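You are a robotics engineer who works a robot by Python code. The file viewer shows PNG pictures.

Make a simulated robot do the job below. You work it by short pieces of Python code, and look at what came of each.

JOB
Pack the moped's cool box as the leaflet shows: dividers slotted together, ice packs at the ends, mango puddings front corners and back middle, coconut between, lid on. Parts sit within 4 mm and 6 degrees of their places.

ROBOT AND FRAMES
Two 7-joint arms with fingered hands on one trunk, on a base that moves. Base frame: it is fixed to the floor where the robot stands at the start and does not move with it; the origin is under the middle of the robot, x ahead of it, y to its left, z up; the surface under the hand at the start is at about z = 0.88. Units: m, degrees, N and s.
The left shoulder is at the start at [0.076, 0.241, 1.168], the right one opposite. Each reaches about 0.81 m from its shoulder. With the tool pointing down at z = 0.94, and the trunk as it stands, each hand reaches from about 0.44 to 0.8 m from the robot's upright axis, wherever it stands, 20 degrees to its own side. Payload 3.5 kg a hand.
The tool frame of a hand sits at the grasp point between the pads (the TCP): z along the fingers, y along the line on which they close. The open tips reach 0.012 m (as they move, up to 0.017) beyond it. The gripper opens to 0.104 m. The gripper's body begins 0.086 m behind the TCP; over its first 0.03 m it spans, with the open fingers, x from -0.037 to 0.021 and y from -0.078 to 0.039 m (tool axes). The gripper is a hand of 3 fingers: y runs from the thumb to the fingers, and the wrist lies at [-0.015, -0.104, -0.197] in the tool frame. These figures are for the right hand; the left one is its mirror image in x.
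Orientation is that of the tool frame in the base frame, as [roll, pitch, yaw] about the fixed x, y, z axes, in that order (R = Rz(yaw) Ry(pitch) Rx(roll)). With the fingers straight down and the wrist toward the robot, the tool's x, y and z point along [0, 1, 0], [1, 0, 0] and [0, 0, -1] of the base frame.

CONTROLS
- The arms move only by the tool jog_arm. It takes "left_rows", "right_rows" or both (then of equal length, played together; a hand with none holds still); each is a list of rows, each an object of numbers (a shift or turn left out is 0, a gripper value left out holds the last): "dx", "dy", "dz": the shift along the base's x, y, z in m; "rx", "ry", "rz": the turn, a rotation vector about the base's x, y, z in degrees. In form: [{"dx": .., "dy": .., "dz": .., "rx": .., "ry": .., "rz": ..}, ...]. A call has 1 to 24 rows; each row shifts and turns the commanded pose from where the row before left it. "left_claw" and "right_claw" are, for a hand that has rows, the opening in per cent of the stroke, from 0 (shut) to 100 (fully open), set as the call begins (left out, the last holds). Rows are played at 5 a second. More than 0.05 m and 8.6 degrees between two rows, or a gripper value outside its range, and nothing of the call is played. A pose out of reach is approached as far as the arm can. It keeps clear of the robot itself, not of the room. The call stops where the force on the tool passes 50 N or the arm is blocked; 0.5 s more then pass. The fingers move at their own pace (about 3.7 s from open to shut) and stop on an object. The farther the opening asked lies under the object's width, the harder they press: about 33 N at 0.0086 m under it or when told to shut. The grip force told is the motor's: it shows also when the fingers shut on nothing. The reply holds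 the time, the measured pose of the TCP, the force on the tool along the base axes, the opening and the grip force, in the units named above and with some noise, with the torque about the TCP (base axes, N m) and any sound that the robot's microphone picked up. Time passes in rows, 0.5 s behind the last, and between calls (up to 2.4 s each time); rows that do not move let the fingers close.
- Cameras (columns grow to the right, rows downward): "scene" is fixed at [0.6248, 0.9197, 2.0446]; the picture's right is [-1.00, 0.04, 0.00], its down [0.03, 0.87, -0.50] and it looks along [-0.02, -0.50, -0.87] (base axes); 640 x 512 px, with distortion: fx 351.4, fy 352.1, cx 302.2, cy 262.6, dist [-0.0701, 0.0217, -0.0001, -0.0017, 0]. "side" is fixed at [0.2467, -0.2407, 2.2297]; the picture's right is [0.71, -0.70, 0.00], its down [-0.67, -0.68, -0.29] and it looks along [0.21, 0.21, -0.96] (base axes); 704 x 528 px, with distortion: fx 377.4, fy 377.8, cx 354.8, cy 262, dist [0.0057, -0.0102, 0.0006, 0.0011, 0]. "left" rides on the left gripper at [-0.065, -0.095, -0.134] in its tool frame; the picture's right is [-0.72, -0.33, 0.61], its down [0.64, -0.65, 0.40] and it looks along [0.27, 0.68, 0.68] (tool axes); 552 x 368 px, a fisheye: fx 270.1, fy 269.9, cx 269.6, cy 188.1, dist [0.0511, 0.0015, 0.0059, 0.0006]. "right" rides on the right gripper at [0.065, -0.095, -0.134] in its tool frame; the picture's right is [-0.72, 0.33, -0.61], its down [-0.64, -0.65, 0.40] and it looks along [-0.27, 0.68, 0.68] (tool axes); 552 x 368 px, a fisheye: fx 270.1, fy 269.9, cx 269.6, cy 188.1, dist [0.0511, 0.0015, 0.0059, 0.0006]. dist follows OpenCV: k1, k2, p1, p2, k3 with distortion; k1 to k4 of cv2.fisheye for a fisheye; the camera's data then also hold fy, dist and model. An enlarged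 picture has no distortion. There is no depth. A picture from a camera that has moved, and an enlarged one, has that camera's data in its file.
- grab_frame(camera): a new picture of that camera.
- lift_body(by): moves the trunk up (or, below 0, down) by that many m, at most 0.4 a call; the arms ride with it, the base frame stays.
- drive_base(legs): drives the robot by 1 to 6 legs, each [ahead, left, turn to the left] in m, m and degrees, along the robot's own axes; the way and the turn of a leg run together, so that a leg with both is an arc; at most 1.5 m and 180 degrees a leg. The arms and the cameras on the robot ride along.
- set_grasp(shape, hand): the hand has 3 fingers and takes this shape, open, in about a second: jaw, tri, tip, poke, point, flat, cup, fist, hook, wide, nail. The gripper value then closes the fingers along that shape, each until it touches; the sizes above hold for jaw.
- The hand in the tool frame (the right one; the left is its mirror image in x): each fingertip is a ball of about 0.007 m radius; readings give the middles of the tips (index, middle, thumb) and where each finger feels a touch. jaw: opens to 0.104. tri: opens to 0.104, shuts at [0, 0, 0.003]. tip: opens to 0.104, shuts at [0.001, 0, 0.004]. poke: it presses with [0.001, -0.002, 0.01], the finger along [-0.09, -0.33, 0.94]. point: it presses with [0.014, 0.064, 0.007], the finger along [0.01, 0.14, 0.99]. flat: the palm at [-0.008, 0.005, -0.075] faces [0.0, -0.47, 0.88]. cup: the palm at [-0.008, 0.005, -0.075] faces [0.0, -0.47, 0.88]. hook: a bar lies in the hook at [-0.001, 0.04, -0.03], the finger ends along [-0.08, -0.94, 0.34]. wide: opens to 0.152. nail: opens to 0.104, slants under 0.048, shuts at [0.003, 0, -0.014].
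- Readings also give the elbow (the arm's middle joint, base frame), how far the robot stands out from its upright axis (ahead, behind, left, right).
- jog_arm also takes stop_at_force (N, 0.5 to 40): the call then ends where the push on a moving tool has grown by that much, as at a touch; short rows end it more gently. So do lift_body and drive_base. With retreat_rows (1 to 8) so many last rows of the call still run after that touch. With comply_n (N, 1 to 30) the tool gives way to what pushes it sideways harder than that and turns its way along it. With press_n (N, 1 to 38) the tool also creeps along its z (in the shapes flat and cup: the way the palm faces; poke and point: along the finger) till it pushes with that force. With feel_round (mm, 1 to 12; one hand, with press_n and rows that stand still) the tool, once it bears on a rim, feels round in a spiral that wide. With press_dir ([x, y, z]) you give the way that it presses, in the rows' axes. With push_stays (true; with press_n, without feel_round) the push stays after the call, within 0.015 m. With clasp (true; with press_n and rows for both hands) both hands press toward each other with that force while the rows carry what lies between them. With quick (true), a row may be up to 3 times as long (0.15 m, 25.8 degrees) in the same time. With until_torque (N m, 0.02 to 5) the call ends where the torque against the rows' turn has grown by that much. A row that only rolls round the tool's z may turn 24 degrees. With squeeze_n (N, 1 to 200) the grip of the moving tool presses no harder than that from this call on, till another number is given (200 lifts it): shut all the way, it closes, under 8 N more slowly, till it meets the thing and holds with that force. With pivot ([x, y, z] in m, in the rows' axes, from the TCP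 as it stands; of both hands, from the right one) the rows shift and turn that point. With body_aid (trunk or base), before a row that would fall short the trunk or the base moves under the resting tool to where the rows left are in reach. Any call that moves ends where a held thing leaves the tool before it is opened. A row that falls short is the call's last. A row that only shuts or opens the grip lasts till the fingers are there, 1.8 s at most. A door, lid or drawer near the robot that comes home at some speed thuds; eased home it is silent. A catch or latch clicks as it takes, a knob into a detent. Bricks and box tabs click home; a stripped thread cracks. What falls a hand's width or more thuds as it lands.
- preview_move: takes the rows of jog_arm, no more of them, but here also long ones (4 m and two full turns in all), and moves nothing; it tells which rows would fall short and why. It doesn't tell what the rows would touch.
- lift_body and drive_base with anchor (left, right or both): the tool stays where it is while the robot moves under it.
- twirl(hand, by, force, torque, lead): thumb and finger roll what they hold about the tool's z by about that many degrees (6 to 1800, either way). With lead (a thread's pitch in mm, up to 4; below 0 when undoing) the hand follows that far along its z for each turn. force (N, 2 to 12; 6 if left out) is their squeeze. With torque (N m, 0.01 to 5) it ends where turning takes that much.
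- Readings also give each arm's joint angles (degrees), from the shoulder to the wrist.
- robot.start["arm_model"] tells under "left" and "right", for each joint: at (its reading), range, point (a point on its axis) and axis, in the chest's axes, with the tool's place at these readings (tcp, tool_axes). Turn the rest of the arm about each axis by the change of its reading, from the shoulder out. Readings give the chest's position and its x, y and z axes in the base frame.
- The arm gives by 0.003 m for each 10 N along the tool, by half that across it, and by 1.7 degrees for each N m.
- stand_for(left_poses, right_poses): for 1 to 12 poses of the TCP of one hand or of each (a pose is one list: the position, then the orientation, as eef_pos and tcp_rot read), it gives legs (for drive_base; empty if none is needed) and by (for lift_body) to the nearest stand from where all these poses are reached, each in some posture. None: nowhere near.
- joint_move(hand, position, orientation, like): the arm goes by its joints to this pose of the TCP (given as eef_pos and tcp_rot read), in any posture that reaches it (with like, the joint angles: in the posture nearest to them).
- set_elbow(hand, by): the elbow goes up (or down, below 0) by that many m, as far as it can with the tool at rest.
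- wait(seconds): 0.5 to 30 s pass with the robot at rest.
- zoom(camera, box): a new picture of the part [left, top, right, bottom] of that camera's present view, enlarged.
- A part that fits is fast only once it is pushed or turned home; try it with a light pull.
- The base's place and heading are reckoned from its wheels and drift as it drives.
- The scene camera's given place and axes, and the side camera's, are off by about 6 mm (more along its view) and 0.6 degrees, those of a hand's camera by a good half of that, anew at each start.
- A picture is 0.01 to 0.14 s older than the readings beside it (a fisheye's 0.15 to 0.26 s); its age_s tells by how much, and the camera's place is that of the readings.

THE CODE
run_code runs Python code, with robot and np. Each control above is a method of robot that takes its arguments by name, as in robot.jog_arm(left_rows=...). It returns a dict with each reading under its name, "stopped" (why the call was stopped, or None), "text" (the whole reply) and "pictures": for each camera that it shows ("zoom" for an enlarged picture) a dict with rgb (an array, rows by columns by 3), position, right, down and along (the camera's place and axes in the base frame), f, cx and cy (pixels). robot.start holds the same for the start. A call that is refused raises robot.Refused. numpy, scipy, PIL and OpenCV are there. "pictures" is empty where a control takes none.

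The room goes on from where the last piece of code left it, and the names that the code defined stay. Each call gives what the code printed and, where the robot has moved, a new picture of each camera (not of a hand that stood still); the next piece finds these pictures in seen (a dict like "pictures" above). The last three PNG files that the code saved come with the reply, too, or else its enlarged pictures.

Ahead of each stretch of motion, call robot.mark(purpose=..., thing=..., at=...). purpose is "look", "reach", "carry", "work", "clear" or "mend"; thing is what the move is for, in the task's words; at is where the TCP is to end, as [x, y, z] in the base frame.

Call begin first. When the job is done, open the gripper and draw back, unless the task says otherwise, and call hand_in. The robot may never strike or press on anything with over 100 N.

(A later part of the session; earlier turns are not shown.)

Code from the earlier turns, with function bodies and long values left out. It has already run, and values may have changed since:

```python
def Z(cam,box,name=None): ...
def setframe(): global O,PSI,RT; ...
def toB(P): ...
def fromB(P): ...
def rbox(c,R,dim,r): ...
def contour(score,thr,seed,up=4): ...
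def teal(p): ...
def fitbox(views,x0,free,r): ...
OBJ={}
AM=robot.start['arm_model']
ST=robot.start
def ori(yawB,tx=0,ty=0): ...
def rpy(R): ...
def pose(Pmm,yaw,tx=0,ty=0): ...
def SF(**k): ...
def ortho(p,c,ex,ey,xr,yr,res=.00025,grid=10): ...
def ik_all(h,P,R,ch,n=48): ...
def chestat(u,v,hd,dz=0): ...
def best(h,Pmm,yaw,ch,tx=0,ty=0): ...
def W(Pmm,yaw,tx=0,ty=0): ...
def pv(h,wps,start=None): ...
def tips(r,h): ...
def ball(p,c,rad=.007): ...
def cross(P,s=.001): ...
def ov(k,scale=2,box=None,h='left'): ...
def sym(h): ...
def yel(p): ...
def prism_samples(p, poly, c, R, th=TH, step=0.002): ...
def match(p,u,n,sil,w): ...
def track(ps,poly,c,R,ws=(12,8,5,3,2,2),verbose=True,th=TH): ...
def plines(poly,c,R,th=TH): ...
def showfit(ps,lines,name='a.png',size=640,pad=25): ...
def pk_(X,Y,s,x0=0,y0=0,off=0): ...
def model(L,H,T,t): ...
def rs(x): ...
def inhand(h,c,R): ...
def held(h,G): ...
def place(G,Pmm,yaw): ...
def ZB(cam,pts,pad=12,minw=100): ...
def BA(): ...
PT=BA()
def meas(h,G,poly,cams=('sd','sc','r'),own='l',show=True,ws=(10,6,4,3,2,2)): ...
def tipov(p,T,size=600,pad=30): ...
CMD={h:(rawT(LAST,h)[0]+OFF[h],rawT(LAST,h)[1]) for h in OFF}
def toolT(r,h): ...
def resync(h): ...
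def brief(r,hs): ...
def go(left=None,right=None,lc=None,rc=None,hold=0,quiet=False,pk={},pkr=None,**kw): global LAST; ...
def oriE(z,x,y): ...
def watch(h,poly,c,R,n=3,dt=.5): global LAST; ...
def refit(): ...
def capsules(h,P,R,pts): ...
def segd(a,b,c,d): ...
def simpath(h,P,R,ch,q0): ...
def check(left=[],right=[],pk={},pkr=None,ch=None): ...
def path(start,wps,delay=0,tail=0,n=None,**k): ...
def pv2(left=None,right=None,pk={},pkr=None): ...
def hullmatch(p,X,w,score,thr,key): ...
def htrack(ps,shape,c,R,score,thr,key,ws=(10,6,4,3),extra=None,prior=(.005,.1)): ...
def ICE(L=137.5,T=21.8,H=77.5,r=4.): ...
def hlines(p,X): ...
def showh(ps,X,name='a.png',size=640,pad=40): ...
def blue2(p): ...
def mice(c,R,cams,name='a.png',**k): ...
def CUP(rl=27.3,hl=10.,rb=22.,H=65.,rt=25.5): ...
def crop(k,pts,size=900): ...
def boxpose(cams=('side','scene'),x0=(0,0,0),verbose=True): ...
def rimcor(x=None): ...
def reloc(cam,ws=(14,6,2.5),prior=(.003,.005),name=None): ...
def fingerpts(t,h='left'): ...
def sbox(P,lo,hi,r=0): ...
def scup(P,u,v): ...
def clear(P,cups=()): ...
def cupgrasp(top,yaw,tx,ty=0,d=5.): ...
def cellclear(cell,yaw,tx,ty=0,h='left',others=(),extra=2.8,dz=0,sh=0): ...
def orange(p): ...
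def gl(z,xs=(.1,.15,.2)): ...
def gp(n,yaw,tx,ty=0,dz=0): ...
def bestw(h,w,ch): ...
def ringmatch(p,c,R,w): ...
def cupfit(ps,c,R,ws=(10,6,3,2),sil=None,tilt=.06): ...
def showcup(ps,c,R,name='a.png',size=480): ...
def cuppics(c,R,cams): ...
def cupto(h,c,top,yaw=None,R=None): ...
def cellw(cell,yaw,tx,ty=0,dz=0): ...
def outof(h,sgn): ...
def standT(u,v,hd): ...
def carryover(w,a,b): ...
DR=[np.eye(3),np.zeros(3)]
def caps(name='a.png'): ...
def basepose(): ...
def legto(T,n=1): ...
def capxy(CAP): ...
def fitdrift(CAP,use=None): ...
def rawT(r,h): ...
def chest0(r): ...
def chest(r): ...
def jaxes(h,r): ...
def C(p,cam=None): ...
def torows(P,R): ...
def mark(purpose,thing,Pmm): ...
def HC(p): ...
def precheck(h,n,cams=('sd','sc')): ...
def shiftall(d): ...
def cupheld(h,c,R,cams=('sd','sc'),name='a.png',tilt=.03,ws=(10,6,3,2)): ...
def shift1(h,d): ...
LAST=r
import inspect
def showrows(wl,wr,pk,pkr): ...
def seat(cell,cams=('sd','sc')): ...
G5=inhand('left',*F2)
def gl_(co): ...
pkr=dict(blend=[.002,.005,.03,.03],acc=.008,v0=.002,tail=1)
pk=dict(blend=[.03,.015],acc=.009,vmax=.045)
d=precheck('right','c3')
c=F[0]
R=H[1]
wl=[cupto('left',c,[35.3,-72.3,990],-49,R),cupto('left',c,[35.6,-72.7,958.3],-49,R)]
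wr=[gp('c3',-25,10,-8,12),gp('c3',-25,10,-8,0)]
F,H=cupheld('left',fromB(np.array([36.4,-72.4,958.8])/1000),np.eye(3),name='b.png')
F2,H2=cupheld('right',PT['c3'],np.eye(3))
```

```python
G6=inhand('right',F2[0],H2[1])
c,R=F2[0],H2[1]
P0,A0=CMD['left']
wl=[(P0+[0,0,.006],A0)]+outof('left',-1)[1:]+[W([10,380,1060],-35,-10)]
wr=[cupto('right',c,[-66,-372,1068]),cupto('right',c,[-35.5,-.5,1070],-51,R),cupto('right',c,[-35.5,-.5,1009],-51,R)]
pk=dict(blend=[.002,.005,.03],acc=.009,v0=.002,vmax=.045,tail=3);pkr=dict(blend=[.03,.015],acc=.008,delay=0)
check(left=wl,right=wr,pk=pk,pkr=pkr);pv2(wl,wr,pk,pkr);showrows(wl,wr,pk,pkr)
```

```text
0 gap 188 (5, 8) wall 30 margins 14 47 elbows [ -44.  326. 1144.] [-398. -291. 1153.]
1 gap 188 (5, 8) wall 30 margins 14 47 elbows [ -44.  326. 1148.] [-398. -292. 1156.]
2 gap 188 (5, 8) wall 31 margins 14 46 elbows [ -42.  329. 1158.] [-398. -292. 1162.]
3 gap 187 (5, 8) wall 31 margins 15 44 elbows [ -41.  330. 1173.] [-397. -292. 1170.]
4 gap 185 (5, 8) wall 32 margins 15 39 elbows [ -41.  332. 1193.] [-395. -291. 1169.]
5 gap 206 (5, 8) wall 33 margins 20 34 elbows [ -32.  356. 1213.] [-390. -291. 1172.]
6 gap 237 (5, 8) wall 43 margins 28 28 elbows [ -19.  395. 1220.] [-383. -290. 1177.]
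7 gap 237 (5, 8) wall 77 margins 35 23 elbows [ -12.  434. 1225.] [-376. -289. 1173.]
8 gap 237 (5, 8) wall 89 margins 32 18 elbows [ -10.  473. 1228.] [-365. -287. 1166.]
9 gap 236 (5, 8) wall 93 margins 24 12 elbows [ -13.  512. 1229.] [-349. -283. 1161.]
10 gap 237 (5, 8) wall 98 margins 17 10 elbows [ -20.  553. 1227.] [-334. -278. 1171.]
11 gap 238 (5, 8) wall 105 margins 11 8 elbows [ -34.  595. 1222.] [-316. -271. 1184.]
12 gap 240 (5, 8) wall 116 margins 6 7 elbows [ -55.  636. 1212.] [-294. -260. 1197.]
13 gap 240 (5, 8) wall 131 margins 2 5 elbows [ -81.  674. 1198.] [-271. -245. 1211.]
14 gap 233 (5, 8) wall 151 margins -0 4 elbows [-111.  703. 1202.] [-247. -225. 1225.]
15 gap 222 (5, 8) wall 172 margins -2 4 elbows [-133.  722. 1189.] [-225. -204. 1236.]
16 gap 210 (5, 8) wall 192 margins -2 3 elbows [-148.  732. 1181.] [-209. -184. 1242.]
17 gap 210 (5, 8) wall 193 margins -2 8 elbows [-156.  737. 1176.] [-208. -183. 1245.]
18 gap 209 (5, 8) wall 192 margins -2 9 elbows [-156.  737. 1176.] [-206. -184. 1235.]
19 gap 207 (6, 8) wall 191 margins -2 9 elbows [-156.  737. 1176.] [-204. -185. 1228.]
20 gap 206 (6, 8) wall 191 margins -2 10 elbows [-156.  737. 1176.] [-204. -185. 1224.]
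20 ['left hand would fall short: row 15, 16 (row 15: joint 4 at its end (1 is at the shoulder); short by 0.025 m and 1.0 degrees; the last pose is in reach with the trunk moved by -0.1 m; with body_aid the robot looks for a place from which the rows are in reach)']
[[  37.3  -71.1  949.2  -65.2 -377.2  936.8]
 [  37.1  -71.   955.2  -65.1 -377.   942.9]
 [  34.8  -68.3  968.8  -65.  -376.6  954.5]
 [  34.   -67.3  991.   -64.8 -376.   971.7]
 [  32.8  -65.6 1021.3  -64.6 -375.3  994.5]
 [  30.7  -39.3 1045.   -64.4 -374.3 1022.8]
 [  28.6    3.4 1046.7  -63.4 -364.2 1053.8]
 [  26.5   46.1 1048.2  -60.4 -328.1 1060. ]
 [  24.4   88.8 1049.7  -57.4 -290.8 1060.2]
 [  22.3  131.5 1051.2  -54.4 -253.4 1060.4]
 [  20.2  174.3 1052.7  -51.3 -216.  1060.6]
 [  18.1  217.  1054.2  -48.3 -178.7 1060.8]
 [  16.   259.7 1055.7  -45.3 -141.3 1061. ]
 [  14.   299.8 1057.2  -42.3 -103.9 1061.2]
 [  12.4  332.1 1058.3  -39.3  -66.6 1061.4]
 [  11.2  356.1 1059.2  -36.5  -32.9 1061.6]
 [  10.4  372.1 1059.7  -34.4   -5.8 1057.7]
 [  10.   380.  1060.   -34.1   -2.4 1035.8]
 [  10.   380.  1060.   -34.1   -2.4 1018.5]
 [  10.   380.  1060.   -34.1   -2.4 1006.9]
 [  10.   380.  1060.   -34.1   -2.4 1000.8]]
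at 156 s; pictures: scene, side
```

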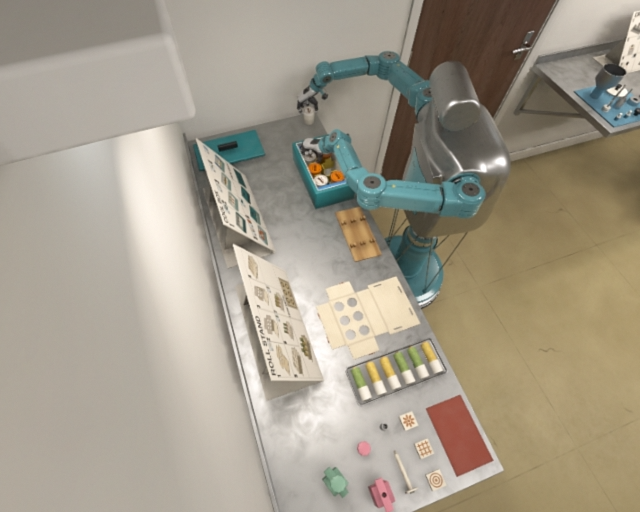

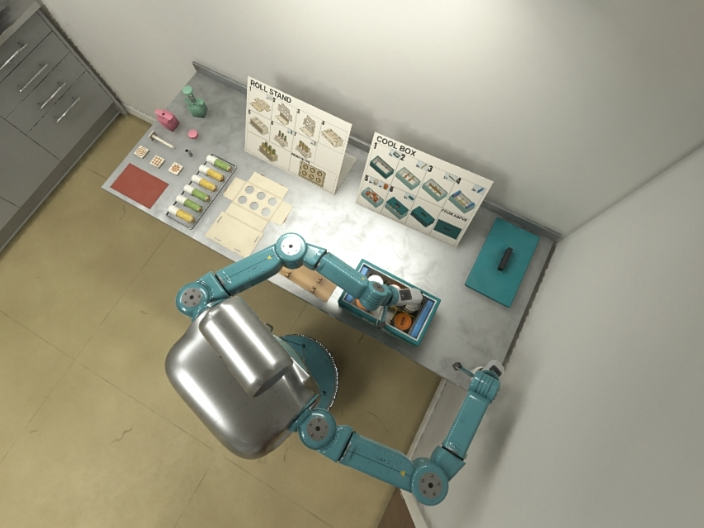

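```python
wl=[(P0+[0,0,.006],A0)]+outof('left',-1)[1:]+[W([85,380,1050],-45,-8)]
check(left=wl,right=wr,pk=pk,pkr=pkr);pv2(wl,wr,pk,pkr)
Pp,Rp=path(CMD['right'],wr,**pkr)
for s_ in simpath('right',Pp,Rp,chest(LAST),LAST['right_joint angles'])[::2]: print(s_[1].round())
print([(j['range']) for j in AM['right']['joints']] if isinstance(AM['right'],dict) and 'joints' in AM['right'] else AM['right'])
```

```text
0 gap 188 (5, 8) wall 30 margins 14 47 elbows [ -44.  326. 1144.] [-398. -291. 1153.]
1 gap 188 (5, 8) wall 30 margins 14 47 elbows [ -44.  326. 1148.] [-398. -292. 1156.]
2 gap 188 (5, 8) wall 31 margins 14 46 elbows [ -42.  329. 1158.] [-398. -292. 1162.]
3 gap 187 (5, 8) wall 31 margins 15 44 elbows [ -41.  330. 1173.] [-397. -292. 1170.]
4 gap 186 (5, 8) wall 32 margins 15 39 elbows [ -41.  332. 1193.] [-395. -291. 1169.]
5 gap 209 (5, 8) wall 33 margins 20 34 elbows [ -31.  358. 1211.] [-390. -291. 1172.]
6 gap 243 (5, 8) wall 43 margins 28 28 elbows [ -18.  399. 1216.] [-383. -290. 1177.]
7 gap 247 (5, 8) wall 77 margins 36 23 elbows [ -10.  440. 1218.] [-376. -289. 1173.]
8 gap 248 (5, 8) wall 89 margins 37 18 elbows [  -8.  481. 1218.] [-365. -287. 1166.]
9 gap 250 (5, 8) wall 93 margins 31 12 elbows [ -12.  523. 1215.] [-349. -283. 1161.]
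10 gap 252 (5, 8) wall 98 margins 26 10 elbows [ -20.  564. 1210.] [-334. -278. 1171.]
11 gap 255 (5, 8) wall 105 margins 22 8 elbows [ -35.  604. 1202.] [-316. -271. 1184.]
12 gap 258 (5, 8) wall 116 margins 19 7 elbows [ -55.  641. 1192.] [-294. -260. 1197.]
13 gap 258 (5, 8) wall 131 margins 18 5 elbows [ -80.  674. 1197.] [-271. -245. 1211.]
14 gap 252 (5, 8) wall 151 margins 18 4 elbows [-100.  696. 1187.] [-247. -225. 1225.]
15 gap 242 (5, 8) wall 172 margins 18 4 elbows [-116.  710. 1179.] [-225. -204. 1236.]
16 gap 230 (5, 8) wall 192 margins 18 3 elbows [-126.  718. 1174.] [-209. -184. 1242.]
17 gap 229 (5, 8) wall 193 margins 18 8 elbows [-131.  721. 1171.] [-208. -183. 1245.]
18 gap 227 (5, 8) wall 192 margins 18 9 elbows [-131.  721. 1171.] [-206. -184. 1235.]
19 gap 226 (5, 8) wall 191 margins 18 9 elbows [-131.  721. 1171.] [-204. -185. 1228.]
20 gap 226 (5, 8) wall 191 margins 18 10 elbows [-131.  721. 1171.] [-204. -185. 1224.]
20 ['every row is in reach']
[ 88.  74. -80.  86.  69. -68.  24.]
[ 96.  75. -85.  87.  71. -70.  23.]
[ 95.  73. -73.  86.  71. -80.  20.]
[ 96.  70. -67.  93.  69. -92.  30.]
[  93.   64.  -62.  106.   65. -104.   51.]
[  99.   54.  -70.  113.   68. -111.   73.]
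[ 108.   41.  -80.  114.   76. -114.   95.]
[ 110.   31.  -85.  112.   79. -114.  109.]
[ 109.   31.  -91.  113.   77. -109.  112.]
{'at': [118.05, 52.69, -52.62, 118.56, 91.17, -115.17, 62.56], 'range': [[-66.0, 170.0], [-23.0, 147.0], [-147.0, 147.0], [2.0, 144.0], [-164.0, 164.0], [-115.0, 115.0], [-172.0, 172.0]], 'point': [[0.02, -0.1735, 0.0], [0.02, -0.2405, 0.0], [0.0684, -0.3125, 0.0258], [0.1892, -0.4666, 0.1099], [0.2049, -0.4085, 0.1816], [0.2018, -0.2564, 0.2943], [0.2414, -0.2564, 0.2561]], 'axis': [[0.0, -1.0, 0.0], [0.4702, 0.0, -0.8825], [0.5349, -0.7954, 0.285], [-0.7998, -0.368, 0.4742], [-0.0166, 0.8033, 0.5954], [0.6162, -0.4607, 0.6388], [0.7197, 0.0, -0.6942]], 'slides': [False, False, False, False, False, False, False], 'tcp': [0.3359, -0.2413, 0.1159], 'tool_axes': [[-0.0001, 1.0, -0.0001], [0.9876, 0.0001, 0.157], [0.157, -0.0001, -0.9876]]}
at 156 s; pictures: scene, side
```

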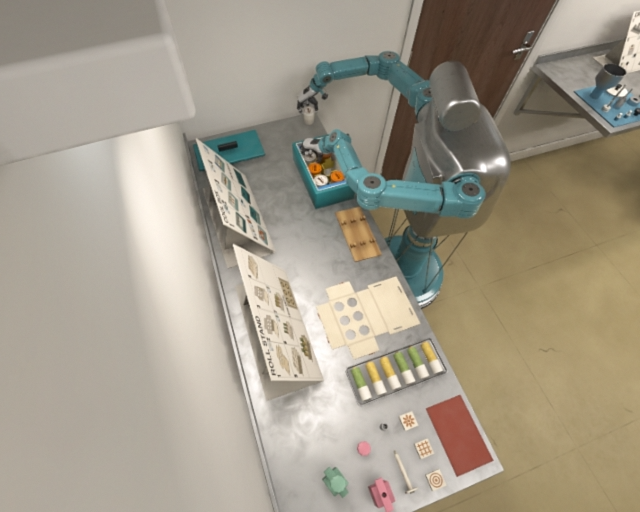

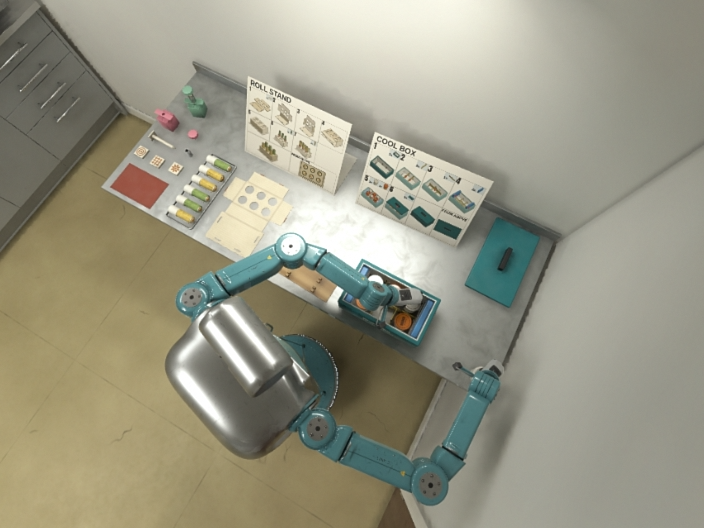

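```python
mark('carry','coconut pudding',[-34.1,-2.4,950.5])
go(left=wl,right=wr,pk=pk,pkr=pkr)
F,H=cupheld('right',*held('right',G6),name='b.png')
seat('BR');boxpose()
```

```text
rows 20
left cmd [  85.  380. 1050.] read-cmd [ 1.3 -0.4 -0.6] fk-cmd [ 1.8 -0.5 -0.4] ang [-45.3  -0.2  -8.2] 0.39 F [ 1.   0.2 -0.1] T [ 0.01  0.04 -0.01] w 0.0594 gf 0.1 
   q [102.9, 75.6, -80.8, 125.6, 81.5, -57.5, 24.0] elb [-137.  724. 1177.] tips [[1.2, 35.6, 4.3], [8.8, -3.8, -47.5], [0.2, -38.7, 2.9]]
right cmd [ -34.1   -2.4 1000.8] read-cmd [0.6 1.  0.5] fk-cmd [1.  0.7 0. ] ang [-49.6  -7.6   9.6] 0.33 F [ 0.4 -0.4 -1.4] T [-0.02 -0.05  0.03] w 0.0496 gf 11.0 
   q [120.8, 29.4, -105.7, 114.0, 83.9, -96.9, 114.3] elb [-225. -176. 1263.] tips [[1.5, 31.2, 4.2], [-8.9, -2.3, -58.2], [0.0, -34.0, 3.4]]
t 160.2 stopped: None {'right_touch': [[0.0009, 0.027, 0.0049], None, [0.0, -0.0291, 0.0021]]}
cup [(53, 0.12)] top [ -35.     -0.18 1009.97] foot [-34.91  -0.3  944.97] lean [-0.09  0.1 ]
cup [(62, 0.02)] top [ -33.59    1.86 1010.71] foot [-33.96   2.53 945.72] lean [ 0.33 -0.59]
in hand [-0.55 -3.72 -8.71] [-7.7 -9.3]
BR cup [(72, 0.09), (72, 0.15)] top [ 36.4  -72.44 958.89] foot [ 36.24 -72.28 893.89] lean [ 0.14 -0.15]
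box du,dv,dyaw [-0.06  0.04  0.01] 960 0.2
at 160 s; pictures: scene, right, left, side, b.png
```

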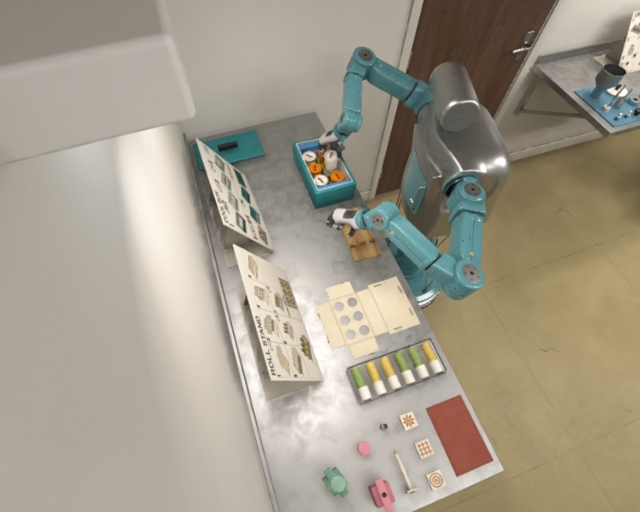

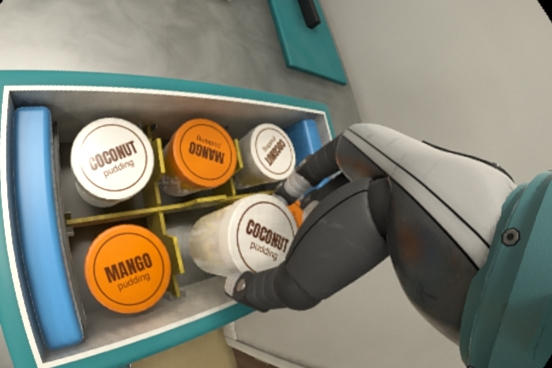

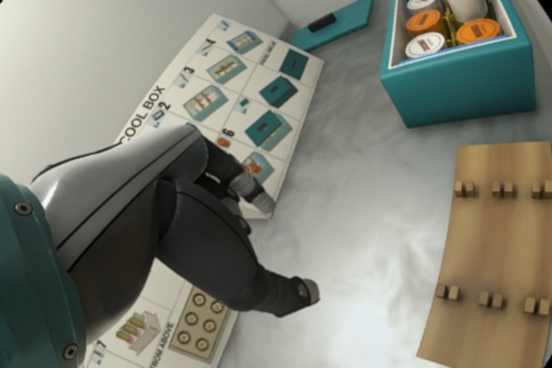

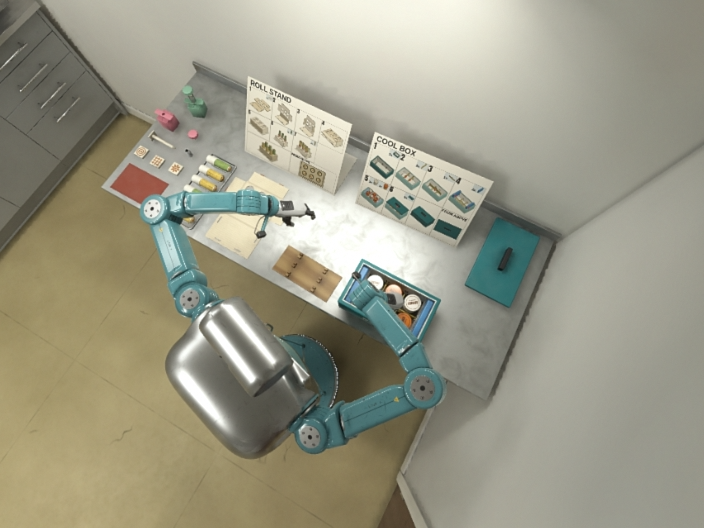

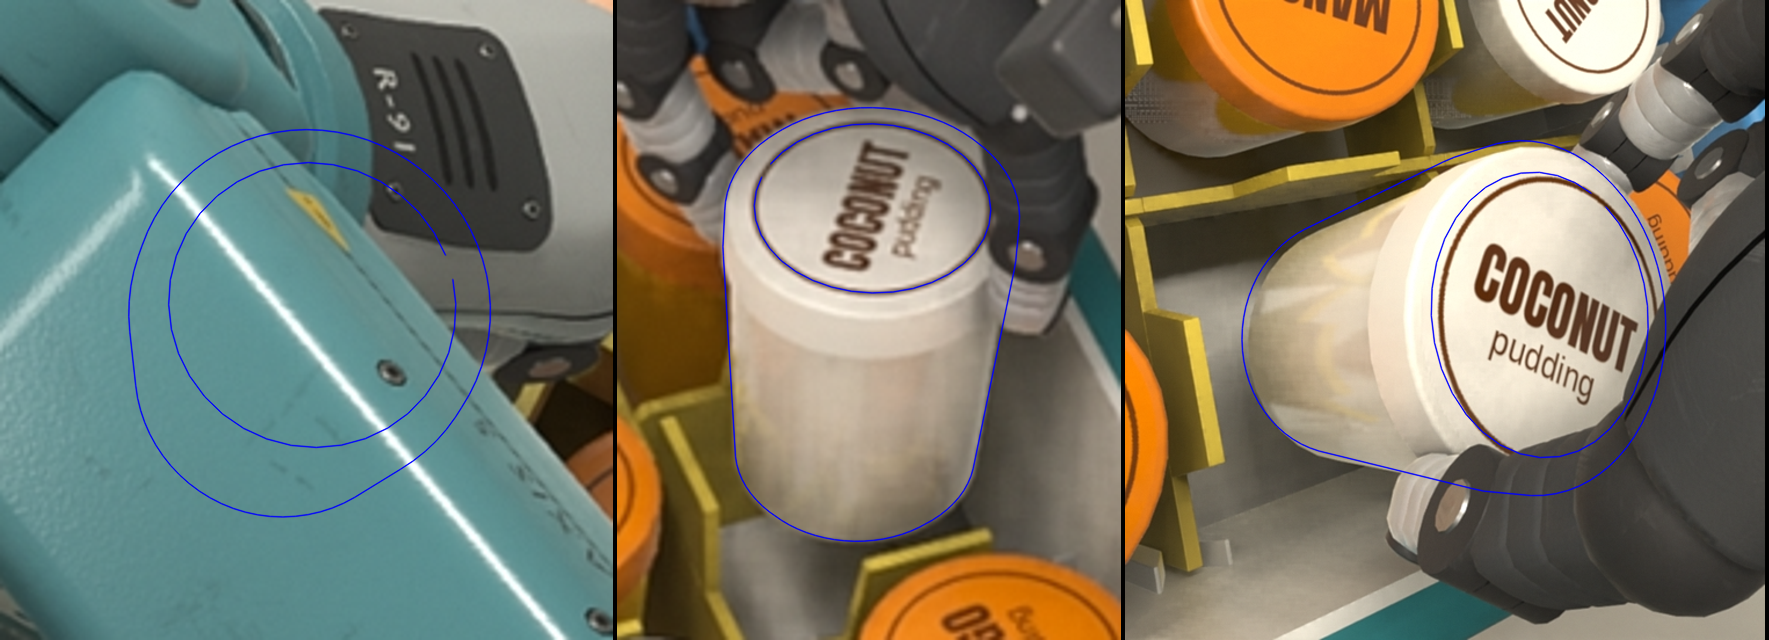

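```python
KN={'FL':(-37.1,73.4),'BM':(37.0,.4),'BL':(35.85,72.15),'BR':(36.4,-72.44),'FR':(-35.55,-72.2)}
def handref(h,c,R,cells=('FL','BM','BL')):
    ds=[]
    for k_ in cells:
        cc_=fromB(np.array([*KN[k_],958.9])/1000);p_=HC(ZB(h,CUP()[::9]+cc_,pad=25,minw=60));ch_,_=cupfit([p_],cc_,np.eye(3),tilt=.005);ds.append(ch_-cc_)
    print((np.array(ds)@RT*1000).round(2));return np.array(ds)
ds=handref('right',*H)
print(toB(H[0]-ds.mean(0))*1000)
```

```text
cup [(72, 0.1)] top [-36.89  74.45 960.32] foot [-36.8   74.4  895.32] lean [-0.08  0.04]
cup [(72, 0.05)] top [ 36.69   0.9  960.67] foot [ 36.81   0.81 895.67] lean [-0.1   0.09]
cup [(63, 0.1)] top [ 36.    72.71 960.51] foot [ 36.07  72.65 895.51] lean [-0.05  0.05]
[[ 0.21  1.05  1.42]
 [-0.31  0.5   1.77]
 [ 0.15  0.56  1.61]]
[ -35.0227   -0.8882 1008.3642]
at 160 s; pictures: 873_zoom.png, 875_zoom.png, 877_zoom.png
```

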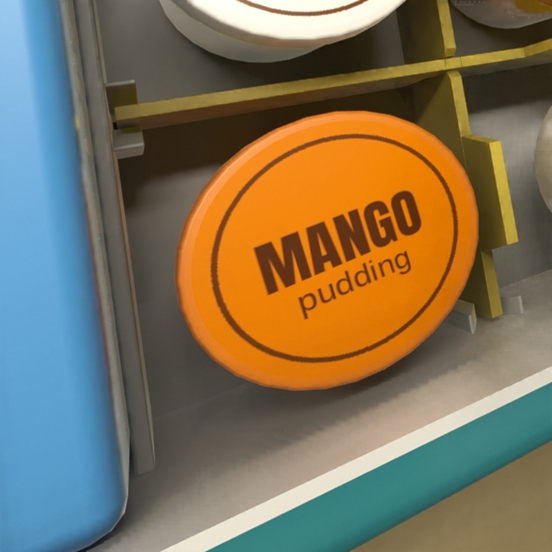

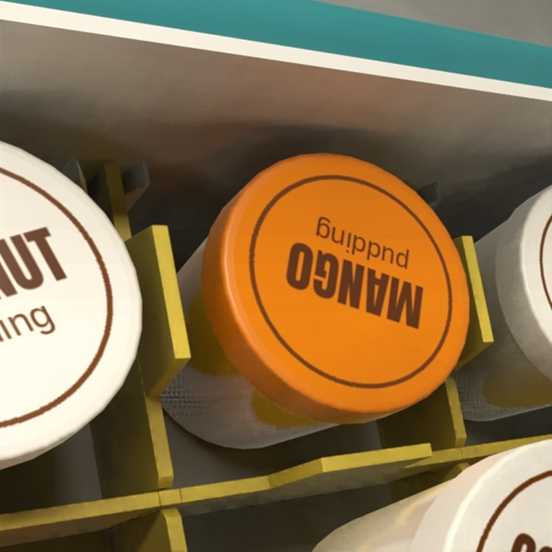

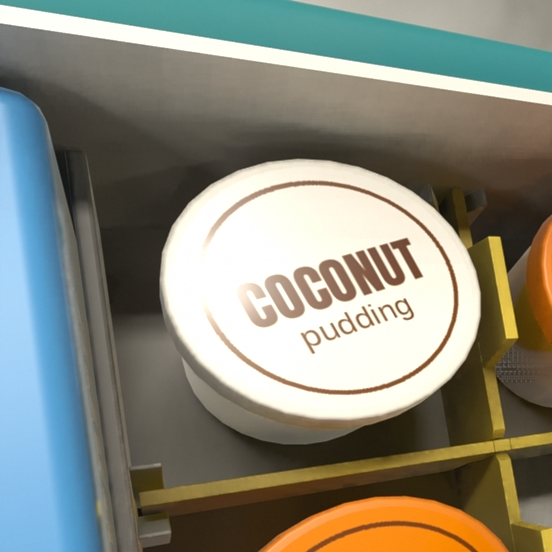

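```python
c=fromB(np.array([-34.6,-.4,1008.6])/1000)
wr=[cupto('right',c,[-35.6,-.4,990]),cupto('right',c,[-35.9,-.2,958.5])]
mark('carry','coconut pudding',toB(wr[-1][0])*1000)
go(right=wr,pk=dict(acc=.004,vmax=.006,blend=.005,vend=.0015),stop_at_force=3)
F,H=cupheld('right',fromB(np.array([-35.9,-.2,958.8])/1000),np.eye(3),name='b.png')
ds=handref('right',*H);print(toB(H[0]-ds.mean(0))*1000)
```

```text
rows 9
right cmd [-35.4  -2.2 950.7] read-cmd [-1.6 -0.2  0.6] fk-cmd [0.4 0.3 1. ] ang [-49.6  -7.6   9.5] 0.26 F [-0.1  1.1 -0.9] T [-0.01 -0.01 -0.02] w 0.0496 gf 10.8 
   q [115.2, 29.0, -108.8, 115.3, 77.6, -94.1, 118.0] elb [-216. -180. 1234.] tips [[1.5, 31.2, 4.2], [-8.9, -2.3, -58.2], [0.0, -34.0, 3.4]]
t 162.7 stopped: None {'right_touch': [[0.0006, 0.0274, 0.0047], None, [-0.0002, -0.0287, 0.0017]]}
cup [(46, 0.03)] top [-36.31   0.71 960.75] foot [-36.75   1.04 895.75] lean [ 0.38 -0.3 ]
cup [(62, 0.03)] top [-36.17   1.23 960.6 ] foot [-36.64   1.91 895.61] lean [ 0.42 -0.6 ]
in hand [-0.24 -4.39 -9.54] [-7.6 -8.7]
cup [(72, 0.07)] top [-35.99  74.72 959.57] foot [-35.93  74.67 894.57] lean [-0.05  0.04]
cup [(72, 0.01)] top [ 37.6    1.2  959.84] foot [ 37.69   1.14 894.84] lean [-0.09  0.05]
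cup [(70, 0.1)] top [ 36.93  72.97 959.65] foot [ 37.08  73.01 894.65] lean [-0.14 -0.03]
[[1.11 1.32 0.67]
 [0.6  0.8  0.94]
 [1.08 0.82 0.75]]
[-37.2416  -0.2737 959.9579]
at 163 s; pictures: scene, right, side, b.png
```

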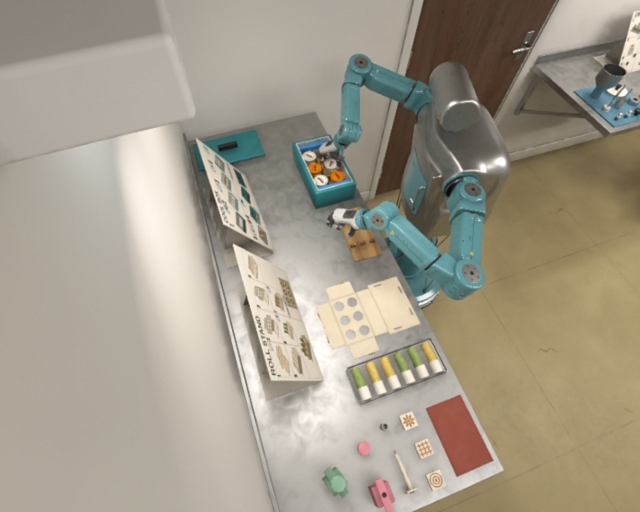

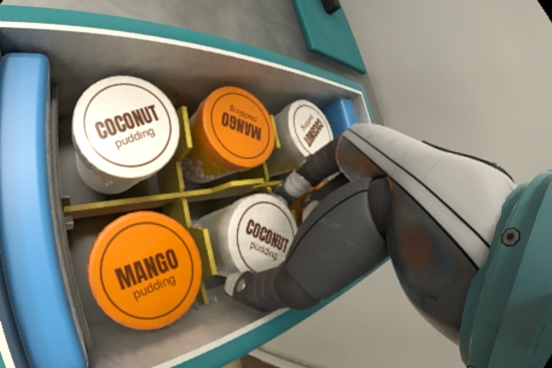

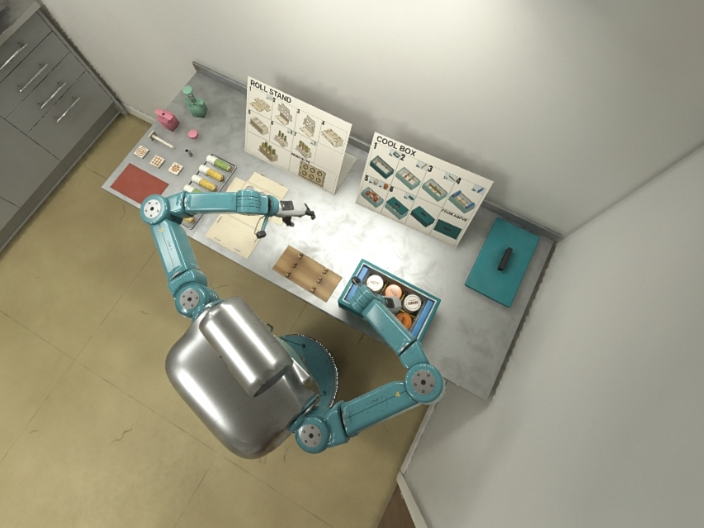

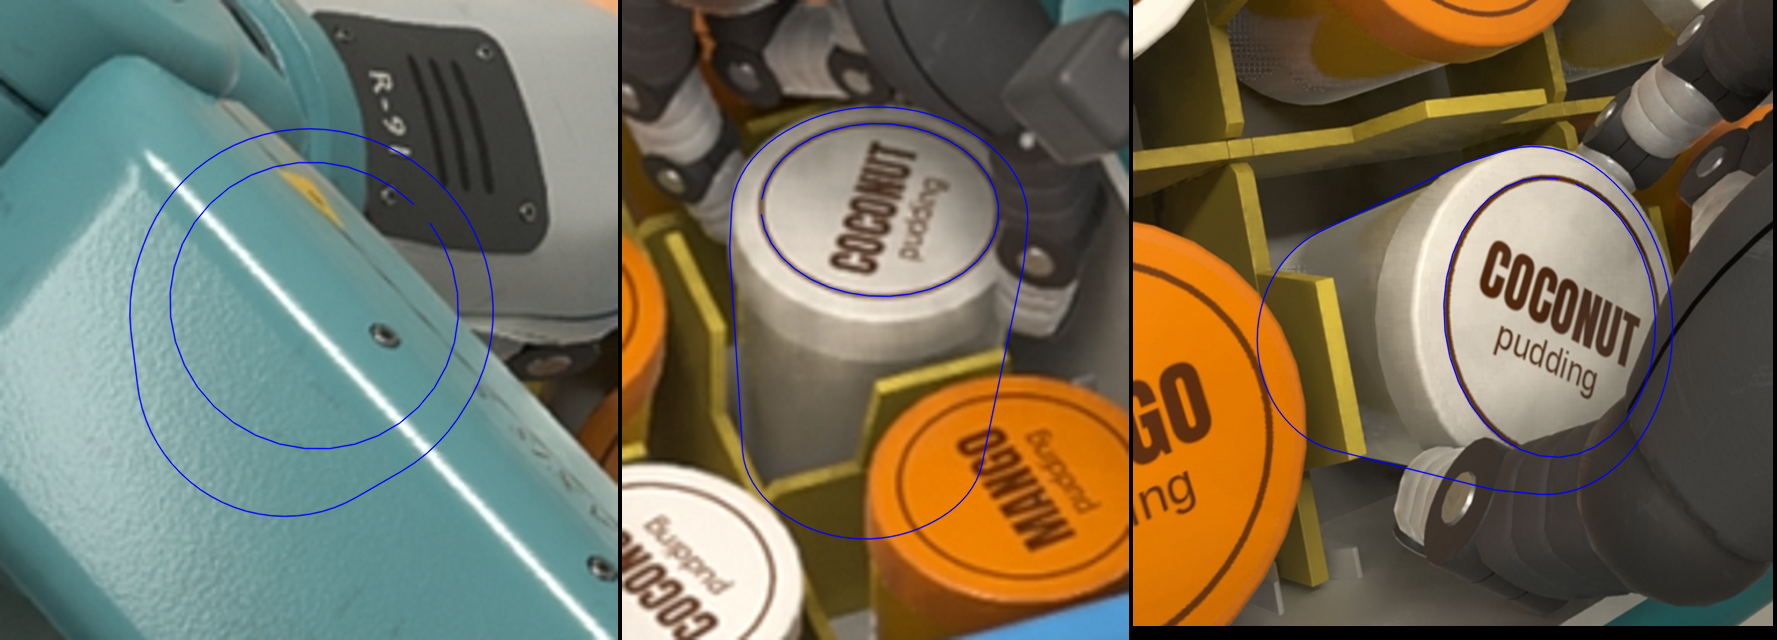

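```python
P0,A0=CMD['right']
mark('clear','coconut pudding',toB(outof('right',1)[-1][0])*1000)
go(right=[(P0+RT@[.0003,-.0002,-.0007],A0)],rc=56,hold=0)
F,H=cupheld('right',fromB(np.array([-36.5,-.2,958.8])/1000),np.eye(3),name='b.png')
def LID(a=303.6,b=174.8,t=13.6): return rbox(np.zeros(3),np.eye(3),[a/1000,b/1000,t/1000],.004)
cl=fromB(np.array([352,-297,893])/1000);Rl=RT.copy()
X=LID()@Rl.T+cl;ps=[C(ZB(k,X[::30])) for k in('side','scene')]
cl,Rl=htrack(ps,LID,cl,Rl,teal,.35,'TL',extra=[303.6,174.8,13.6],prior=(.005,.005))
showh(ps,LID()@Rl.T+cl,'a.png',size=900)
Z('left',[285,0,375,60])
```

```text
rows 1
right cmd [-35.1  -2.4 950. ] read-cmd [-0.8  0.1  1.5] fk-cmd [-0.4  0.5 -0.1] ang [-49.6  -7.6   9.6] 0.33 F [ 0.5  0.4 -0.1] T [-0.02  0.01  0.  ] w 0.0589 gf 0.1 
   q [115.0, 29.0, -108.9, 115.3, 77.5, -94.0, 118.1] elb [-214. -182. 1235.] tips [[-0.4, 36.2, 3.6], [-9.1, -4.0, -50.3], [0.0, -36.8, 3.1]]
t 164.1 stopped: None {}
cup [(47, 0.1)] top [-36.3    0.93 961.14] foot [-36.19   0.8  896.14] lean [-0.09  0.11]
cup [(64, 0.02)] top [-36.77   1.13 959.84] foot [-36.58   1.12 894.84] lean [-0.17  0.01]
in hand [ -0.33  -5.07 -10.54] [-7.7 -9.3]
fit [(219, 0.27), (184, 0.04)] B [ 352.3  -296.92  894.22] ZYX [ 0.08 -0.05  0.07] [304.05 174.36  13.12]
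at 164 s; pictures: scene, right, side, b.png, a.png
```

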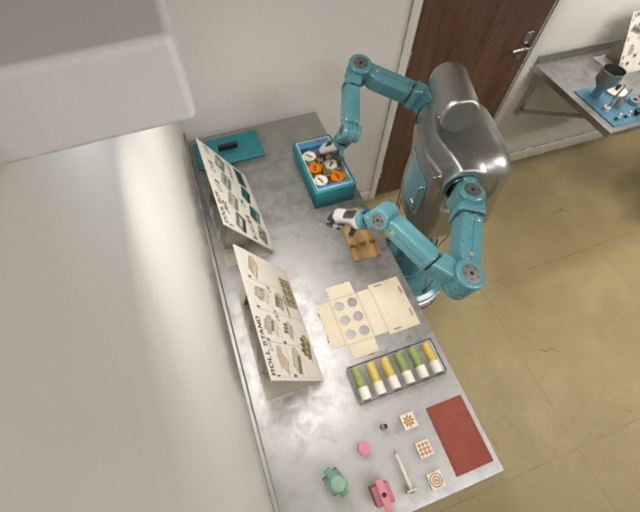

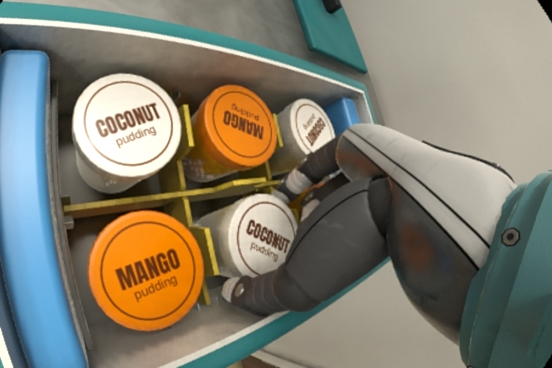

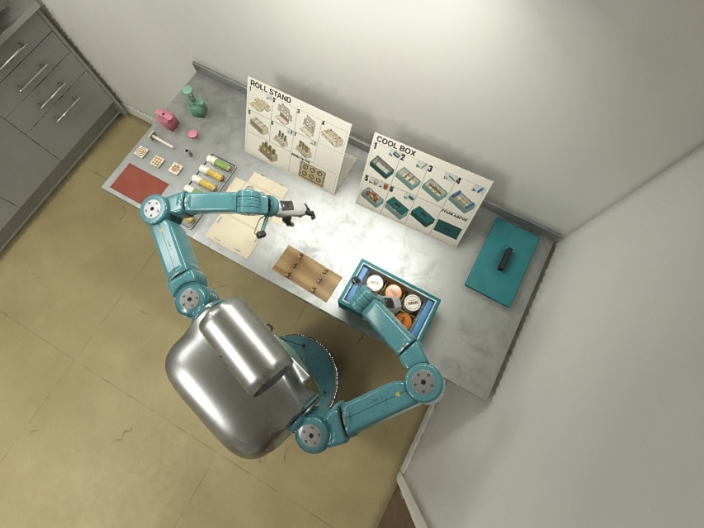

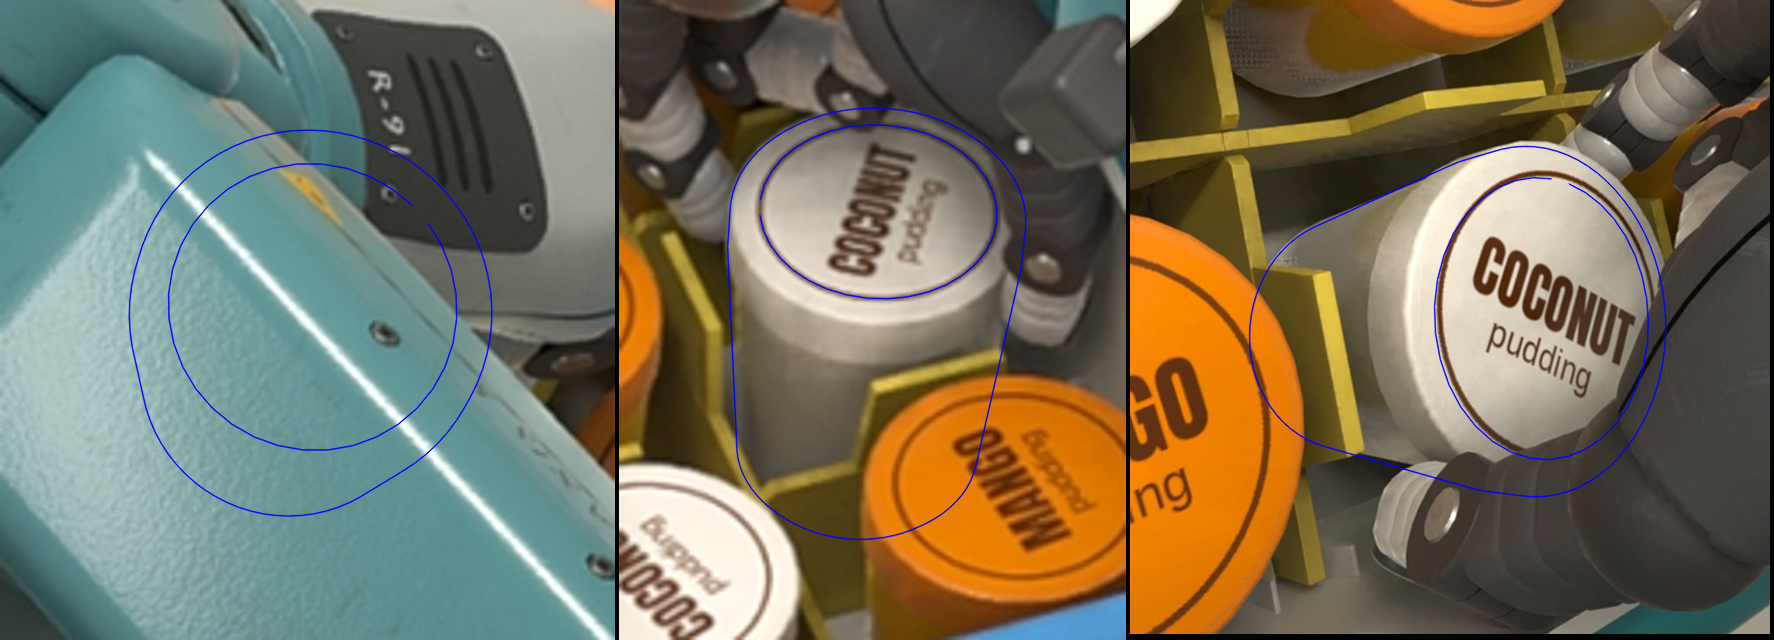

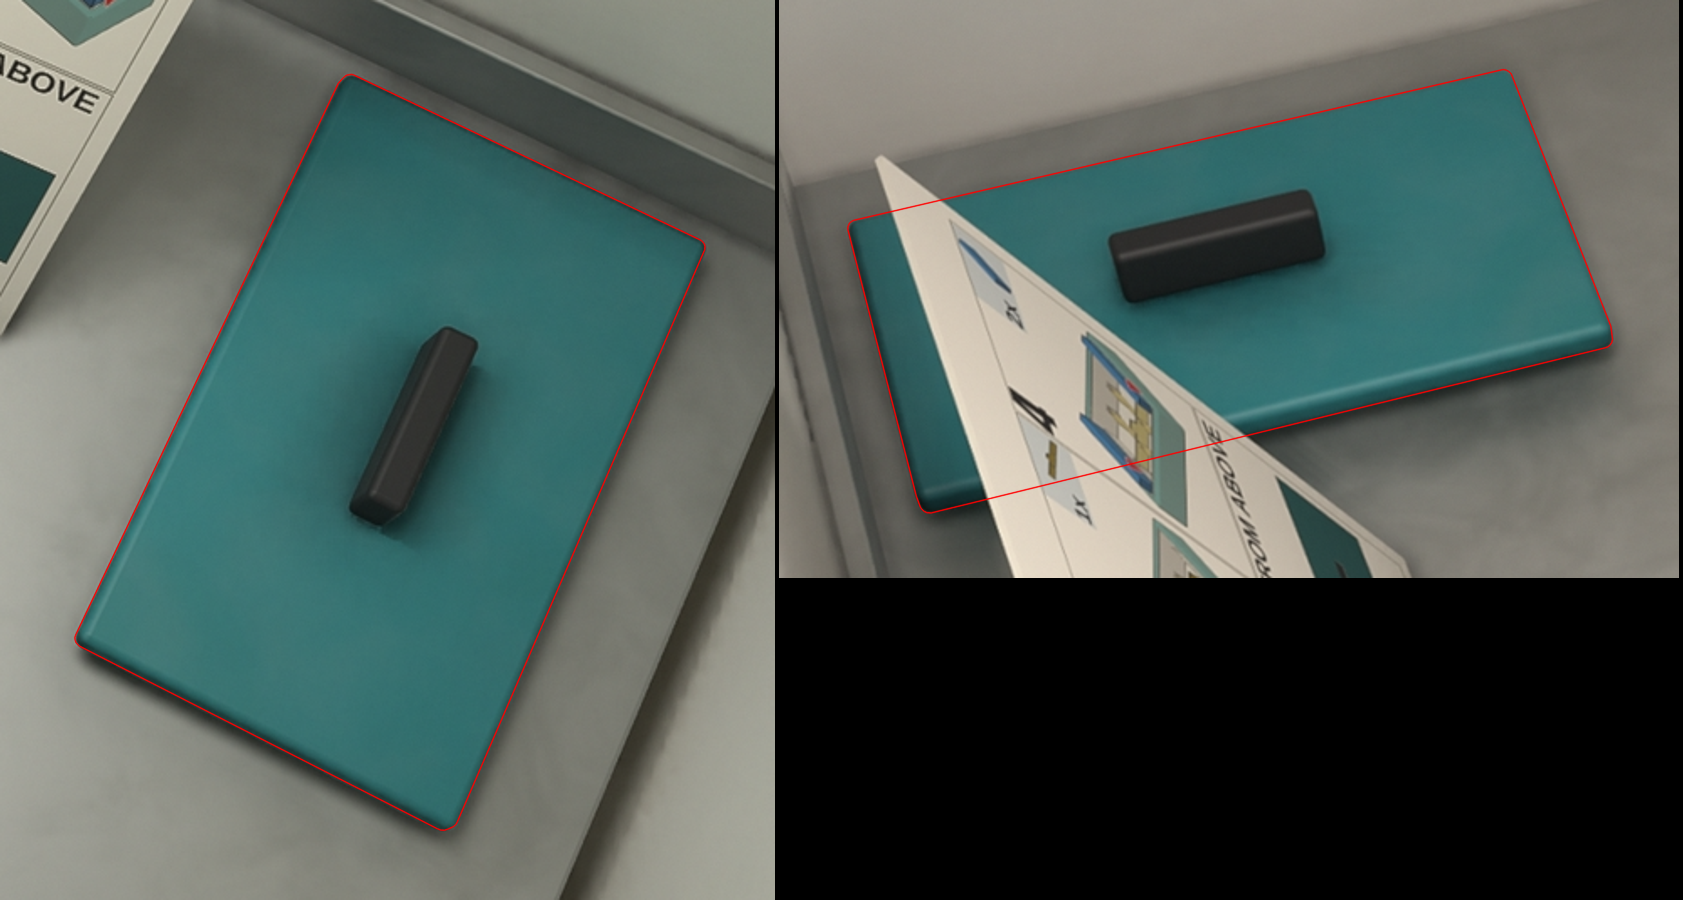

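```python
print(LAST['text'][:1800])
def HAN(a=89.4,b=19.,t=26.): return rbox(np.zeros(3),np.eye(3),[a/1000,b/1000,t/1000],.004)
def dark(p): a=p['rgb'].astype(float);return 75-a[...,1]
chn=fromB(np.array([352.2,-297,915])/1000);ps=[C(ZB(k,(HAN()@RT.T+chn)[::30],minw=100)) for k in('side','scene')]
chn,Rhn=htrack(ps,HAN,chn,RT.copy(),lambda p:-teal(p),-.42,'HN',extra=[89.4,19,26],prior=(.005,.005))
showh(ps,HAN()@Rhn.T+chn,'a.png',size=700)
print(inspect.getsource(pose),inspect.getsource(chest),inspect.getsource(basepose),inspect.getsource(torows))
print(toB(chest(LAST)[0]),toB(chest(ST)[0]),DR)
```

```text
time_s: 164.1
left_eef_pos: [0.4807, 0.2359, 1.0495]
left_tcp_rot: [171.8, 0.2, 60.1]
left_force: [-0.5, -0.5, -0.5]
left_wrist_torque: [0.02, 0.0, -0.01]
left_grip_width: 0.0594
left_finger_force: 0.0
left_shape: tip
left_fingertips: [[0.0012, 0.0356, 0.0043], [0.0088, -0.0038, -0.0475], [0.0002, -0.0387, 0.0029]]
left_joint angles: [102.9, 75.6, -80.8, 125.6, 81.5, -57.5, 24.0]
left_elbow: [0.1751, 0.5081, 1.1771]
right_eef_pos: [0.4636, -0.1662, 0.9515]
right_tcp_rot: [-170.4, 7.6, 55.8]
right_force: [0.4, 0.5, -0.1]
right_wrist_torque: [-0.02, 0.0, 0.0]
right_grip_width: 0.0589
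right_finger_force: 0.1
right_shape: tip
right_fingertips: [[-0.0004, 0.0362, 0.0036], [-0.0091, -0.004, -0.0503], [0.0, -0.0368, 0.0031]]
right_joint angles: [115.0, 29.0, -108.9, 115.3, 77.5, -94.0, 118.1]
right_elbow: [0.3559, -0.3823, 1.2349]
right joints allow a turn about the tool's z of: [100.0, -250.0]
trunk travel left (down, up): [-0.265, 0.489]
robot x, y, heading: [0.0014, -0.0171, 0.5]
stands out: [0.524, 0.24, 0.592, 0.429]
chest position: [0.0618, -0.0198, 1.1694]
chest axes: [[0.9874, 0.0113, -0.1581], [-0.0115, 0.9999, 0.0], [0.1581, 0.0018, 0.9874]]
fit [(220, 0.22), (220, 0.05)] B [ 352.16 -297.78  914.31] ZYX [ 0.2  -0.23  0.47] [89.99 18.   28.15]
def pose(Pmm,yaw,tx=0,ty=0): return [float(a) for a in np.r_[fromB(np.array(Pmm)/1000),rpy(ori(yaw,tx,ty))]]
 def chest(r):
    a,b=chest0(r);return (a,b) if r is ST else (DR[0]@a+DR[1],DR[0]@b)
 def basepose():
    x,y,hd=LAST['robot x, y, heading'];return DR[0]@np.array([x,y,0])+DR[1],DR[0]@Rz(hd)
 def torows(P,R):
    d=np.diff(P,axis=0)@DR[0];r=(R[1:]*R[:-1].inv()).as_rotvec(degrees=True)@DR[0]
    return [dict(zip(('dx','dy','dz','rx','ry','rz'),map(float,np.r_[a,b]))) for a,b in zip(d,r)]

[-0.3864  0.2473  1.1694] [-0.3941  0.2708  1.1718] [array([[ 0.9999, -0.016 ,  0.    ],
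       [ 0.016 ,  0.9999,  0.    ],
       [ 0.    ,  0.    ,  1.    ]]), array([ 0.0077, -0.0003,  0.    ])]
at 164 s; pictures: a.png
```

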